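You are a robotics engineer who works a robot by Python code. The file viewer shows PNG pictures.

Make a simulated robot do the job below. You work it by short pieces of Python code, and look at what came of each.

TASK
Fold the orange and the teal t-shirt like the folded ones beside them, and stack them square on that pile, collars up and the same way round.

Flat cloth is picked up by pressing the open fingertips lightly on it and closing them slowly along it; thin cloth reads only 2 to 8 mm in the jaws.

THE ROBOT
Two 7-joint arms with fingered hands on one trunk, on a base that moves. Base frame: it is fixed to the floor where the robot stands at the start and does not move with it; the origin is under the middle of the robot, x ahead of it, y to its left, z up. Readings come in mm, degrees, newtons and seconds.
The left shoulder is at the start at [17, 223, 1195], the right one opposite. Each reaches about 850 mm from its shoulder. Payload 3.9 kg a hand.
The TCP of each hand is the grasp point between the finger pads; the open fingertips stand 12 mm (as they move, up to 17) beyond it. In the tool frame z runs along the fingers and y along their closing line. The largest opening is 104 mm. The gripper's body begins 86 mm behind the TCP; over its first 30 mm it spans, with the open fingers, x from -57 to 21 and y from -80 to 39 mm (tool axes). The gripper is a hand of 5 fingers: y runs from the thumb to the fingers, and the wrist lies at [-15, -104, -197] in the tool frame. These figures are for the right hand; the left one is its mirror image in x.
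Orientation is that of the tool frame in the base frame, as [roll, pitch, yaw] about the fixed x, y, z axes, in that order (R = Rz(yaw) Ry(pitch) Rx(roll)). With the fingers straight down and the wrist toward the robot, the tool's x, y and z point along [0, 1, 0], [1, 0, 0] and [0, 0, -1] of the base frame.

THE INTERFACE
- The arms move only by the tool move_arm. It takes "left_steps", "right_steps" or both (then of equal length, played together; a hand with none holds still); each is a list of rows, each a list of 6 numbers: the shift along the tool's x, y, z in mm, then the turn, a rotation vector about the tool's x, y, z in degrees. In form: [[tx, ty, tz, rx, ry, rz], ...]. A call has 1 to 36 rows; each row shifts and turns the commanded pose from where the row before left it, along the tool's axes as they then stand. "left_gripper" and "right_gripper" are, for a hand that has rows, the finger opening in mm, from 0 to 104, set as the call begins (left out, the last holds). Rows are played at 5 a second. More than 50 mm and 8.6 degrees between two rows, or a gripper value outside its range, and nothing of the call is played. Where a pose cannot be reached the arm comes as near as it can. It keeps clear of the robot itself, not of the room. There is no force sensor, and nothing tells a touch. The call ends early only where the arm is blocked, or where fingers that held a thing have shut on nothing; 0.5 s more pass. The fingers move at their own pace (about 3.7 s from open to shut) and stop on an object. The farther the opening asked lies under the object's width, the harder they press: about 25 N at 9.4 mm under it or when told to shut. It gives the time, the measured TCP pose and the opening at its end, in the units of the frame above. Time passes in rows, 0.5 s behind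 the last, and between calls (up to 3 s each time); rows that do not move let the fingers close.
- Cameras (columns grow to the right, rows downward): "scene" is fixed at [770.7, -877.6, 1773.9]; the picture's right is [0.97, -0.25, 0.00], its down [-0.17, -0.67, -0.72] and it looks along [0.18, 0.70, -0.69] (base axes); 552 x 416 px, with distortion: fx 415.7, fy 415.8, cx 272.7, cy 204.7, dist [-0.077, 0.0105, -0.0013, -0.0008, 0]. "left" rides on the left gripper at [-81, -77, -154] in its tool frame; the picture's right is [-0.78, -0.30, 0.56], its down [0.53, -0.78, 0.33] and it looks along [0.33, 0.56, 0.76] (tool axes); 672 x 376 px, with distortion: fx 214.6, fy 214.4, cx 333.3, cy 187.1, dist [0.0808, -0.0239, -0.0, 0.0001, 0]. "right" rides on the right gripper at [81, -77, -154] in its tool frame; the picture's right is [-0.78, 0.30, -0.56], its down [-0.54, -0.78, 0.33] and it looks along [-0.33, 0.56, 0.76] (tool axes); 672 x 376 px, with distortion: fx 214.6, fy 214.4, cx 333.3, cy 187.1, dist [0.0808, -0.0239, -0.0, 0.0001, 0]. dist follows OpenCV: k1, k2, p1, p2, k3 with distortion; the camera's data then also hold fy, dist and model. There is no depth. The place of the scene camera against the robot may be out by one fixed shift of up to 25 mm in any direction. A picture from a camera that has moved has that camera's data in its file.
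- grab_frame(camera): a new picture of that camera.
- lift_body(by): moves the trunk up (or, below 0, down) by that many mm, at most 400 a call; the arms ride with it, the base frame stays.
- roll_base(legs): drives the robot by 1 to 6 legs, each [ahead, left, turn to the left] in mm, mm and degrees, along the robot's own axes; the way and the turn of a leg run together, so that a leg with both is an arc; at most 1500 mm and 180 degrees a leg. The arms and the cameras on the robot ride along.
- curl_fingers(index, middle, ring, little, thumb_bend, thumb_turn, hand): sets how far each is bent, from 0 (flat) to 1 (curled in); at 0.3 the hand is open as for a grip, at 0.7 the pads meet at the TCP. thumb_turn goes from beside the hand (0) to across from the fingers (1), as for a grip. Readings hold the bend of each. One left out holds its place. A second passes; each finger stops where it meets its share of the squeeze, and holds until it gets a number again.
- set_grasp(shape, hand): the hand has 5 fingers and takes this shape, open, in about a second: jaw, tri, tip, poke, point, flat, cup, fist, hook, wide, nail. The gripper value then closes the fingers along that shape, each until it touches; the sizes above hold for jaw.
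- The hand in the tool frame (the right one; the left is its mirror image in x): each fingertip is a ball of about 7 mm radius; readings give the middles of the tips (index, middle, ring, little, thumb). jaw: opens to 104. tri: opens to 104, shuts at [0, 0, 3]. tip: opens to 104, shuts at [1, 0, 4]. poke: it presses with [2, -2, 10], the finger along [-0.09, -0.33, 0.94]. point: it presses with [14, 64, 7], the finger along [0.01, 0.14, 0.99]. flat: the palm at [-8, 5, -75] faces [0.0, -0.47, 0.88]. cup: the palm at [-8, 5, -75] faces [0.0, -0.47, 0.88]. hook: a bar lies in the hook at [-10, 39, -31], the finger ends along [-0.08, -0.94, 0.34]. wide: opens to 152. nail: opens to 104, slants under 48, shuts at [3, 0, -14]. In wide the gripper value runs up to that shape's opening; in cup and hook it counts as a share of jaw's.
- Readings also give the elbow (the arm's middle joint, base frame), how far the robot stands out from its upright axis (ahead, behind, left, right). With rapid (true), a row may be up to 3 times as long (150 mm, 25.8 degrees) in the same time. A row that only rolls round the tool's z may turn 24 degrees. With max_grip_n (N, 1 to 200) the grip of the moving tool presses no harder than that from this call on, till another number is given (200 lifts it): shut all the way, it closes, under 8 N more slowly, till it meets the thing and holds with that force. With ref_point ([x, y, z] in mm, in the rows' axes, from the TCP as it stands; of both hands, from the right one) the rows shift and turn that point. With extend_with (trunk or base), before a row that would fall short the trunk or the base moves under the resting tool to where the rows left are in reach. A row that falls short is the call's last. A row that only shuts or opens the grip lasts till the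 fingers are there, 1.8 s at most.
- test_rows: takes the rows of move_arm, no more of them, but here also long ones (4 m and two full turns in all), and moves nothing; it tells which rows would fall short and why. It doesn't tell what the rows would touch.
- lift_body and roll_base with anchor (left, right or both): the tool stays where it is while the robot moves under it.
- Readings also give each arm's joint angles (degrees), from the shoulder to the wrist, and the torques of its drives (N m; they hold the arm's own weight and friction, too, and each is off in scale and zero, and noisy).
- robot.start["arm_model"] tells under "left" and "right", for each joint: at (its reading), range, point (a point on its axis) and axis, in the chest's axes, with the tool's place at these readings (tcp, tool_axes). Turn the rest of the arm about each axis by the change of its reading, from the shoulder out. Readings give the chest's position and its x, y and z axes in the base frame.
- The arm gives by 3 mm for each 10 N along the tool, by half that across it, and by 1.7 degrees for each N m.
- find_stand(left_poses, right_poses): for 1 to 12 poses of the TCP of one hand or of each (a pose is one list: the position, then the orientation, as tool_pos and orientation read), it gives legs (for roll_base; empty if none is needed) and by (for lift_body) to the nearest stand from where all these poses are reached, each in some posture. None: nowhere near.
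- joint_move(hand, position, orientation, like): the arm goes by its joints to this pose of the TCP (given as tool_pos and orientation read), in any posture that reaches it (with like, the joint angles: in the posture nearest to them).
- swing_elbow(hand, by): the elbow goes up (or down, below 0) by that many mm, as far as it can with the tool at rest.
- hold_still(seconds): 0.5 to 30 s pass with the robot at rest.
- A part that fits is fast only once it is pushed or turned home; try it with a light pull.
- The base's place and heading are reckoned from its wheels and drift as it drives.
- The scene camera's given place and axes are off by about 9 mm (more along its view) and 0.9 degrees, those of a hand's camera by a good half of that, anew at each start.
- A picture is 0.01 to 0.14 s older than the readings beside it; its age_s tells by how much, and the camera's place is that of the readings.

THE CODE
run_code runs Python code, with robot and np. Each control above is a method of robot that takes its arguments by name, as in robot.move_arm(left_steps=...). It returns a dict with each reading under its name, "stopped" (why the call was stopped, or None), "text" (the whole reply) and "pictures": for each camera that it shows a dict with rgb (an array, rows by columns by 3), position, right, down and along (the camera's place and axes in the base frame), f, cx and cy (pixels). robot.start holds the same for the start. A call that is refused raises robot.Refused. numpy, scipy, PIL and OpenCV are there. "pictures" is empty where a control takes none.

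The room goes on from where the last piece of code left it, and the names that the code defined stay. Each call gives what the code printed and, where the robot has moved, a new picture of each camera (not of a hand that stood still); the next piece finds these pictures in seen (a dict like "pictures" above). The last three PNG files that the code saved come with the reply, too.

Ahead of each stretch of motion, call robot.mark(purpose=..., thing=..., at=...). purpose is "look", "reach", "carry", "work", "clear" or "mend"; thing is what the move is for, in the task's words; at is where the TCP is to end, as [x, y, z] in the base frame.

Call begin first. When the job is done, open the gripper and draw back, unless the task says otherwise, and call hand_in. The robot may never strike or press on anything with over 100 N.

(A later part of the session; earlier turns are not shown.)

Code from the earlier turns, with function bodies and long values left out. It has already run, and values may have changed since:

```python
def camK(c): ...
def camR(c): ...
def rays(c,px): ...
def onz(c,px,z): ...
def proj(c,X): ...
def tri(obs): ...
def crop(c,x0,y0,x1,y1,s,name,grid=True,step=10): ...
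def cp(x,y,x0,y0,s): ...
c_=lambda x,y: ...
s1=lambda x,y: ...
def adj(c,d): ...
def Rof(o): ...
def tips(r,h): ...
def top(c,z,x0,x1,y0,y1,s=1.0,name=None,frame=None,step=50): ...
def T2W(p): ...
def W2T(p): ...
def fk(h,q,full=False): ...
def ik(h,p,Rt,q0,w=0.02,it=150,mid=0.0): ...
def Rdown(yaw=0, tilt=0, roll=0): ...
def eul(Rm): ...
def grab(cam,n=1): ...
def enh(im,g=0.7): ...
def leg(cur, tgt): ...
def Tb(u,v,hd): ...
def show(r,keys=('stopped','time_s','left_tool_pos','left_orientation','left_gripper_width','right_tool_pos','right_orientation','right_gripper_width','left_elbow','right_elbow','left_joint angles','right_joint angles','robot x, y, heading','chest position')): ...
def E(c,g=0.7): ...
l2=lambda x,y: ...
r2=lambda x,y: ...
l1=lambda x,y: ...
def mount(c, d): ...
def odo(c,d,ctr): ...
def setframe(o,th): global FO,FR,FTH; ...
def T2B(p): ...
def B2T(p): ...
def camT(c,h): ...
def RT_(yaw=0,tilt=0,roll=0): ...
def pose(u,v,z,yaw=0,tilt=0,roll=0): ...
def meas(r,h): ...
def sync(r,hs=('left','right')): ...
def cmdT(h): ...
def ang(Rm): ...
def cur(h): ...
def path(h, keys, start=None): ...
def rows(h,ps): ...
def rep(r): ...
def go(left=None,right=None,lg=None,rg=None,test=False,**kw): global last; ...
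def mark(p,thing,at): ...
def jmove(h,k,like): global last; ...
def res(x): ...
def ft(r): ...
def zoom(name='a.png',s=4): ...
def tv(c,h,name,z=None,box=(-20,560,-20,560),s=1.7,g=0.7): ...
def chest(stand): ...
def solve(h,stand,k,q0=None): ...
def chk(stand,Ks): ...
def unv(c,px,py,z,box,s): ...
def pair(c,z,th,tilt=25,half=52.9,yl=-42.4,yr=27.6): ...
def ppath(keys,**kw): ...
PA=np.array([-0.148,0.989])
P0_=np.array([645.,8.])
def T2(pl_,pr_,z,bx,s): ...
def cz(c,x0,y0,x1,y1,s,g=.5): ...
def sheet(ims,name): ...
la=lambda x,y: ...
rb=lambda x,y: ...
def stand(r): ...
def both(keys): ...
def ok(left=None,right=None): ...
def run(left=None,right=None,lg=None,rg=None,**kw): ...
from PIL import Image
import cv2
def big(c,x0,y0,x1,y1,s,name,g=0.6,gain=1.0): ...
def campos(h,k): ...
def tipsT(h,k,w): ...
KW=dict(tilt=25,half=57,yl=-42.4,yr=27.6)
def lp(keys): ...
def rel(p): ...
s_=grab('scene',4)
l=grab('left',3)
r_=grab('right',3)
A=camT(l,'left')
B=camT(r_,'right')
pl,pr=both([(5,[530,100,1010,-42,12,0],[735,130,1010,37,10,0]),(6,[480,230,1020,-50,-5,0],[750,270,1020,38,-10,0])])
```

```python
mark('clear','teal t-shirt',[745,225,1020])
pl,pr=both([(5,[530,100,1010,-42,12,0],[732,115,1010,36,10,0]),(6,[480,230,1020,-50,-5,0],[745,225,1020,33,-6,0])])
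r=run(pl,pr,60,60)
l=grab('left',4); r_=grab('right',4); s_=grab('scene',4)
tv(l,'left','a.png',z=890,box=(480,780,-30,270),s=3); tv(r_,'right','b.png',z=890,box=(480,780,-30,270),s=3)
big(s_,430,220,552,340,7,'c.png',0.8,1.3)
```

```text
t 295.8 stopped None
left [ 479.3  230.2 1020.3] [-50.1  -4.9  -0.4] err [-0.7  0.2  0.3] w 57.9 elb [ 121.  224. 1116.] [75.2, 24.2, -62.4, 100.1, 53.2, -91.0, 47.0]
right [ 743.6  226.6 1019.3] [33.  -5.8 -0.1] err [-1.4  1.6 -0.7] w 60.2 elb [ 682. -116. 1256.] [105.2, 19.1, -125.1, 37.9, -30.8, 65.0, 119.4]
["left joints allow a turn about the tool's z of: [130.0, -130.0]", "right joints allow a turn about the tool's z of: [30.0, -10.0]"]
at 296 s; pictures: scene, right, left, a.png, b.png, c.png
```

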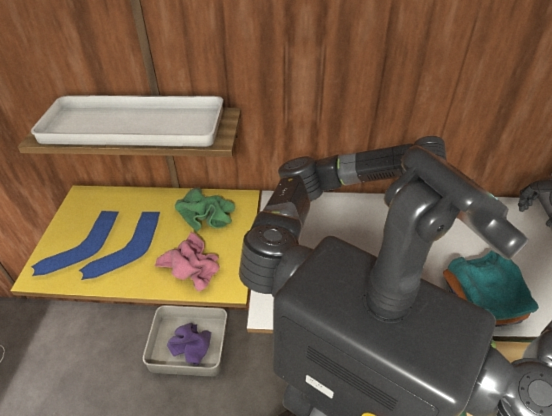

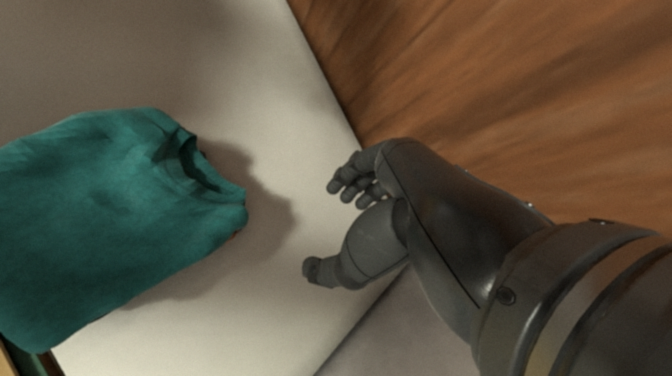

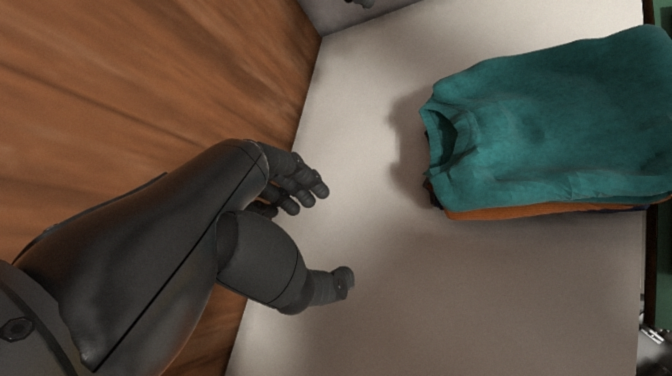

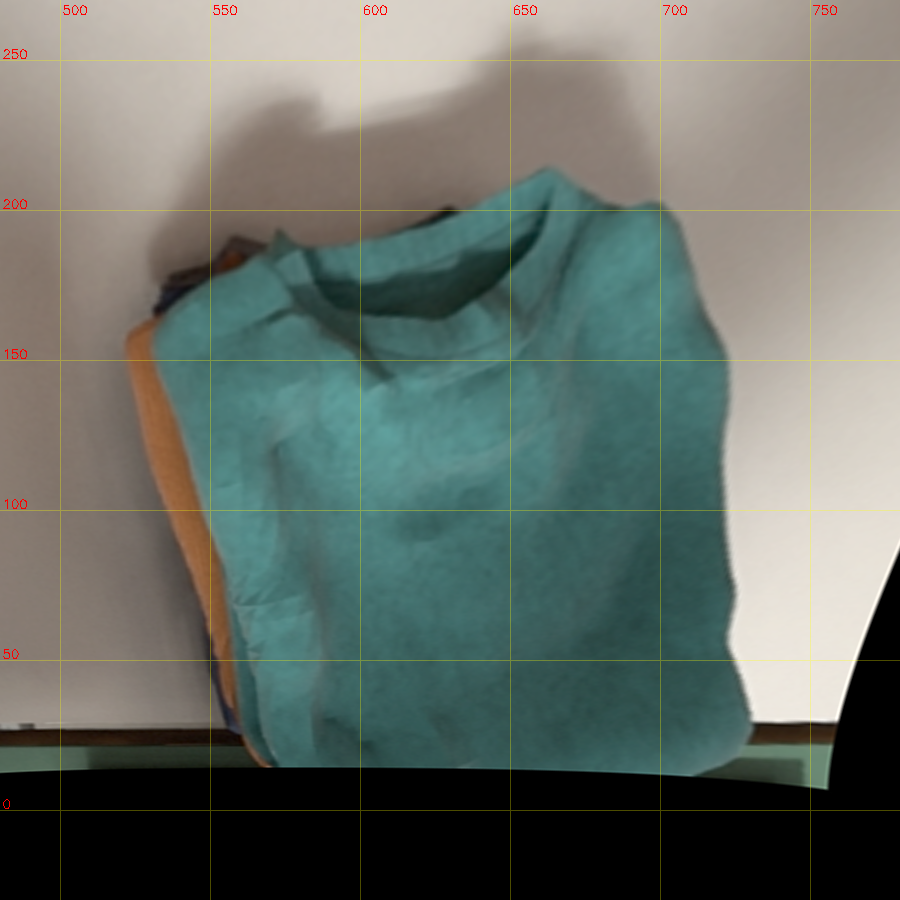

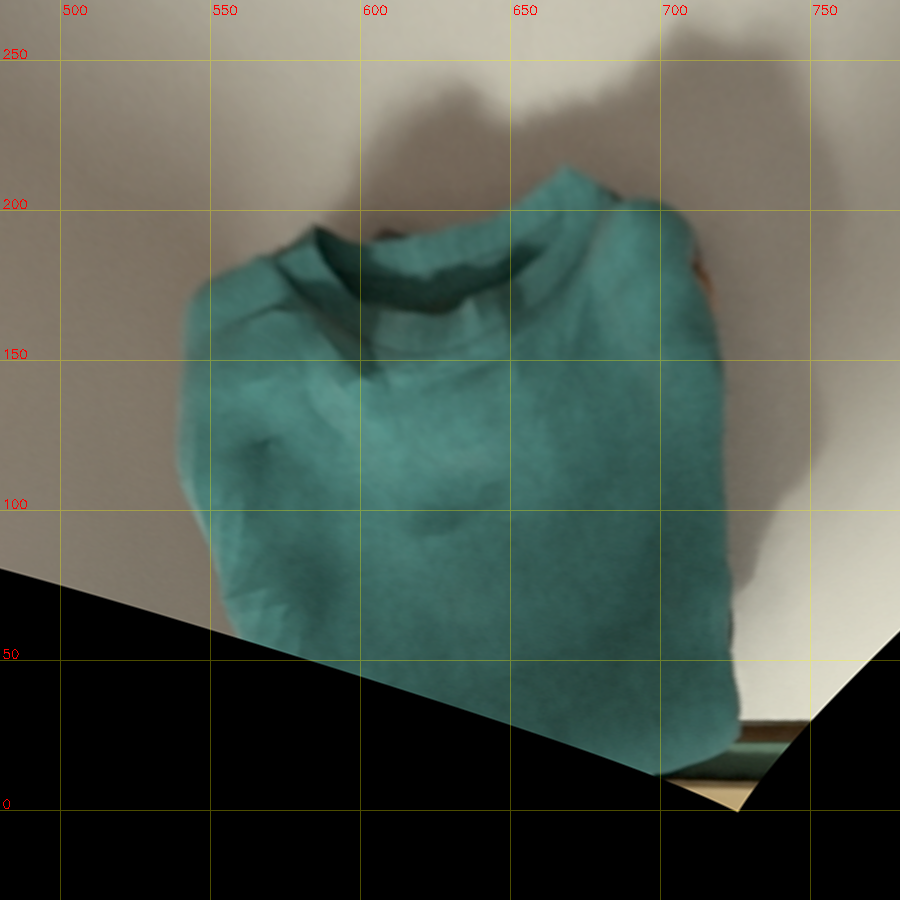

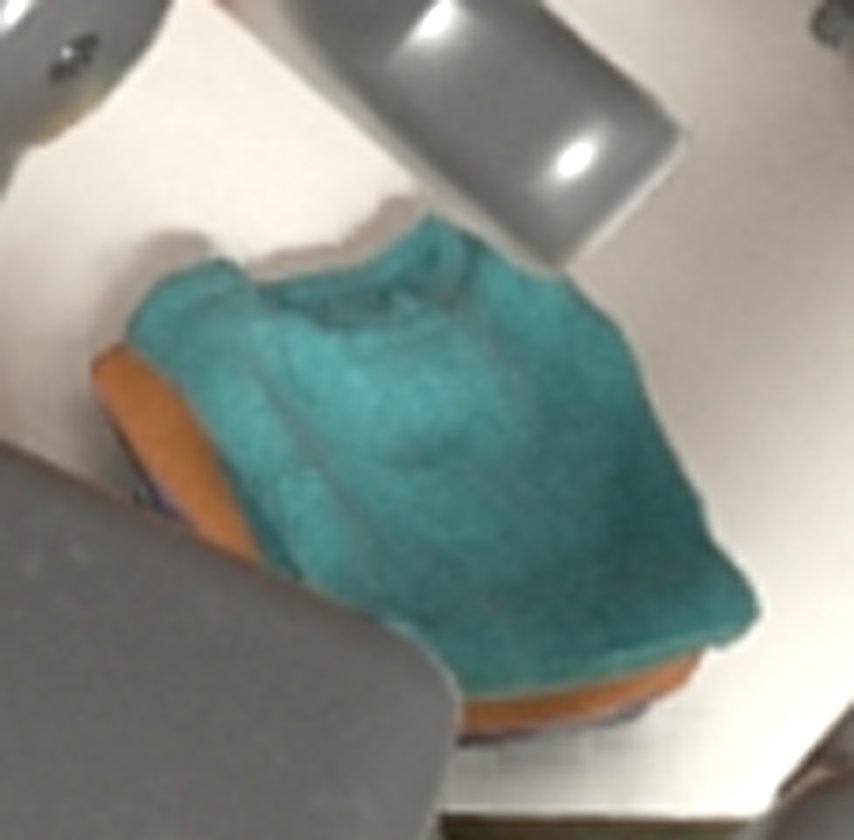

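```python
big(l,400,10,672,240,4,'a.png',0.7,1.3); big(r_,0,90,280,376,3.5,'b.png',0.7,1.3)
s0=robot.start['pictures']['scene']['rgb']
im=np.concatenate([np.asarray(s0),np.asarray(s_['rgb']).astype(np.uint8)],1)
Image.fromarray(cv2.resize(im,None,fx=1.6,fy=1.6,interpolation=cv2.INTER_CUBIC)).save('c.png')
A=camT(l,'left');B=camT(r_,'right')
for n,a,b in [('neck L',(424,174),(197,135)),('neck R',(420,109),(246,190))]:
    p=tri([(A,a),(B,b)]); print(n,p,rel(p[0]))
```

```text
neck L (array([577.77, 197.61, 872.71]), [2.2, 2.2]) (np.float64(198.0), np.float64(-35.3))
neck R (array([669.16, 215.83, 883.09]), [1.2, 1.2]) (np.float64(202.5), np.float64(57.8))
at 296 s; pictures: a.png, b.png, c.png
```

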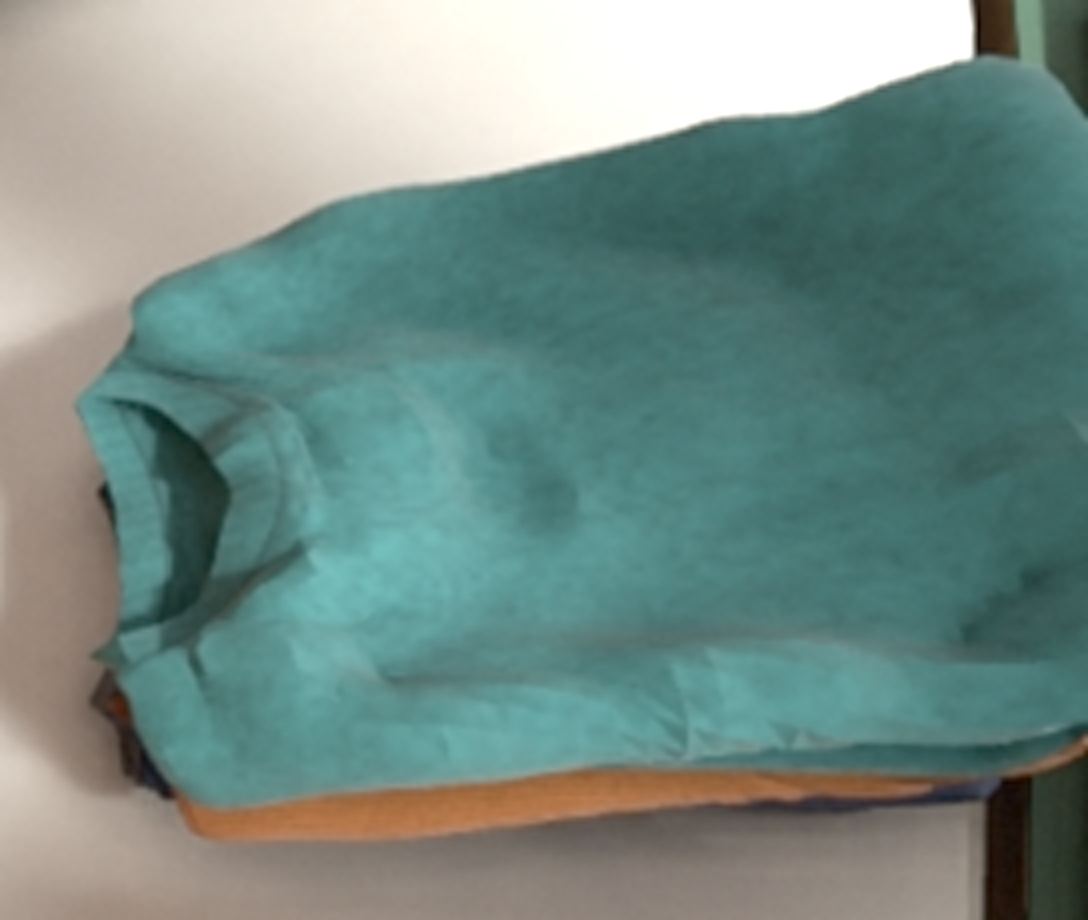

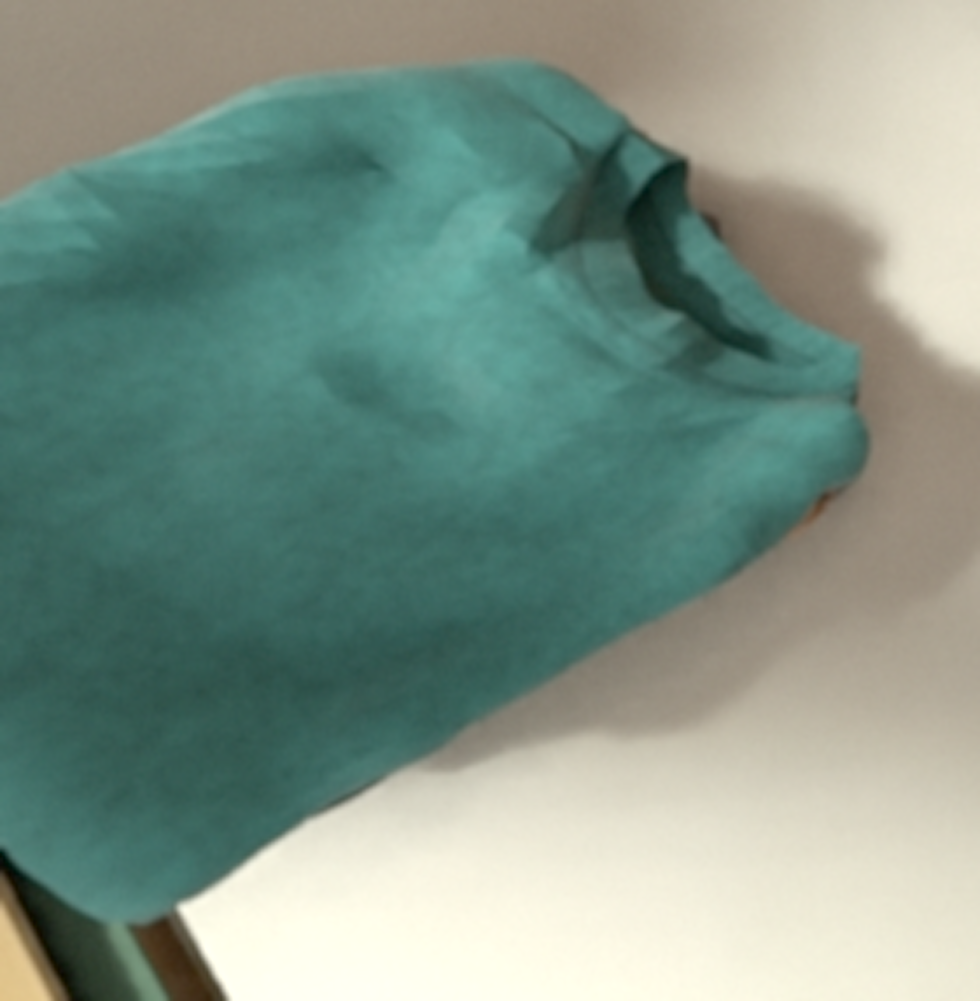

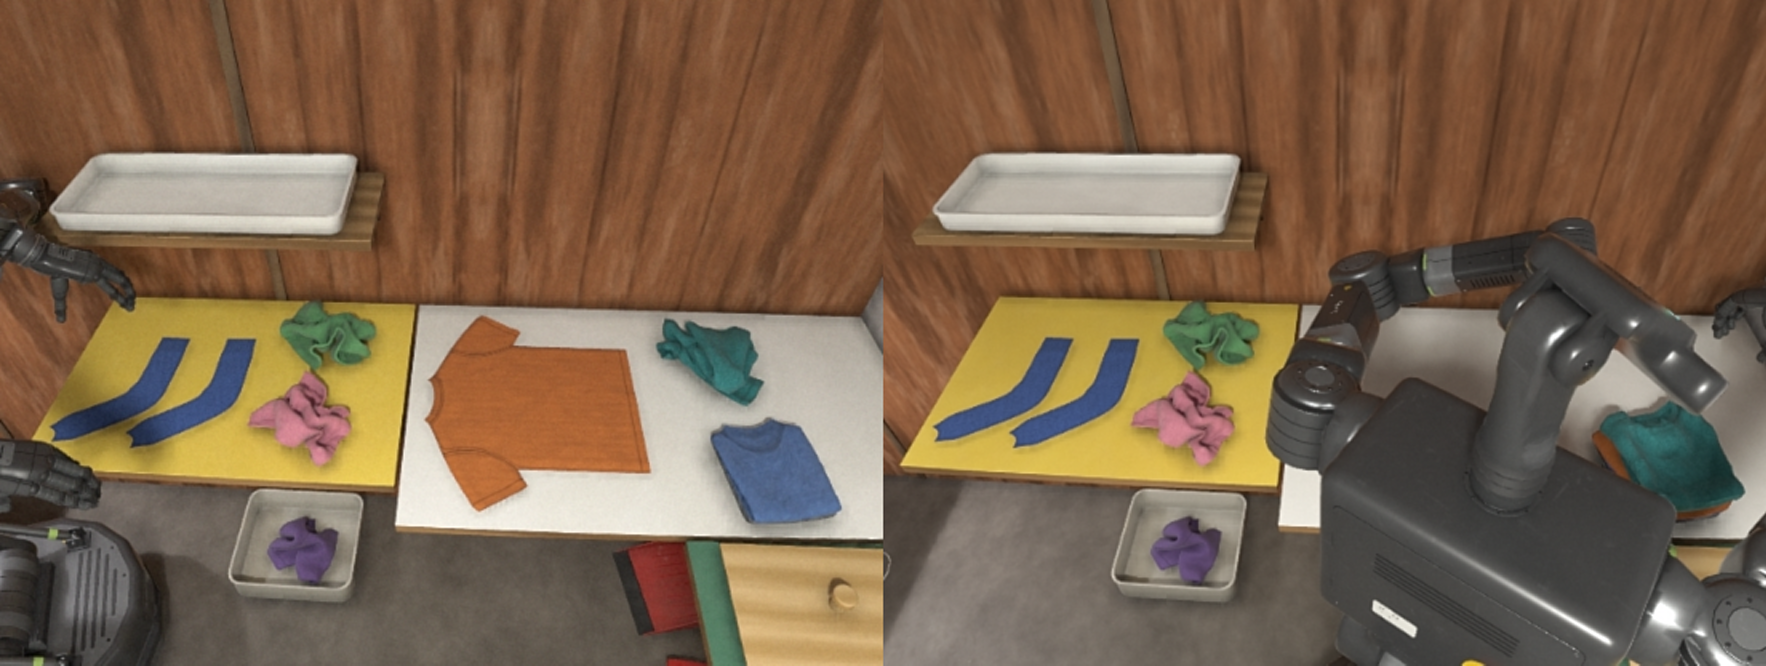

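Request:
hand_in()

```text
Handed in.
```

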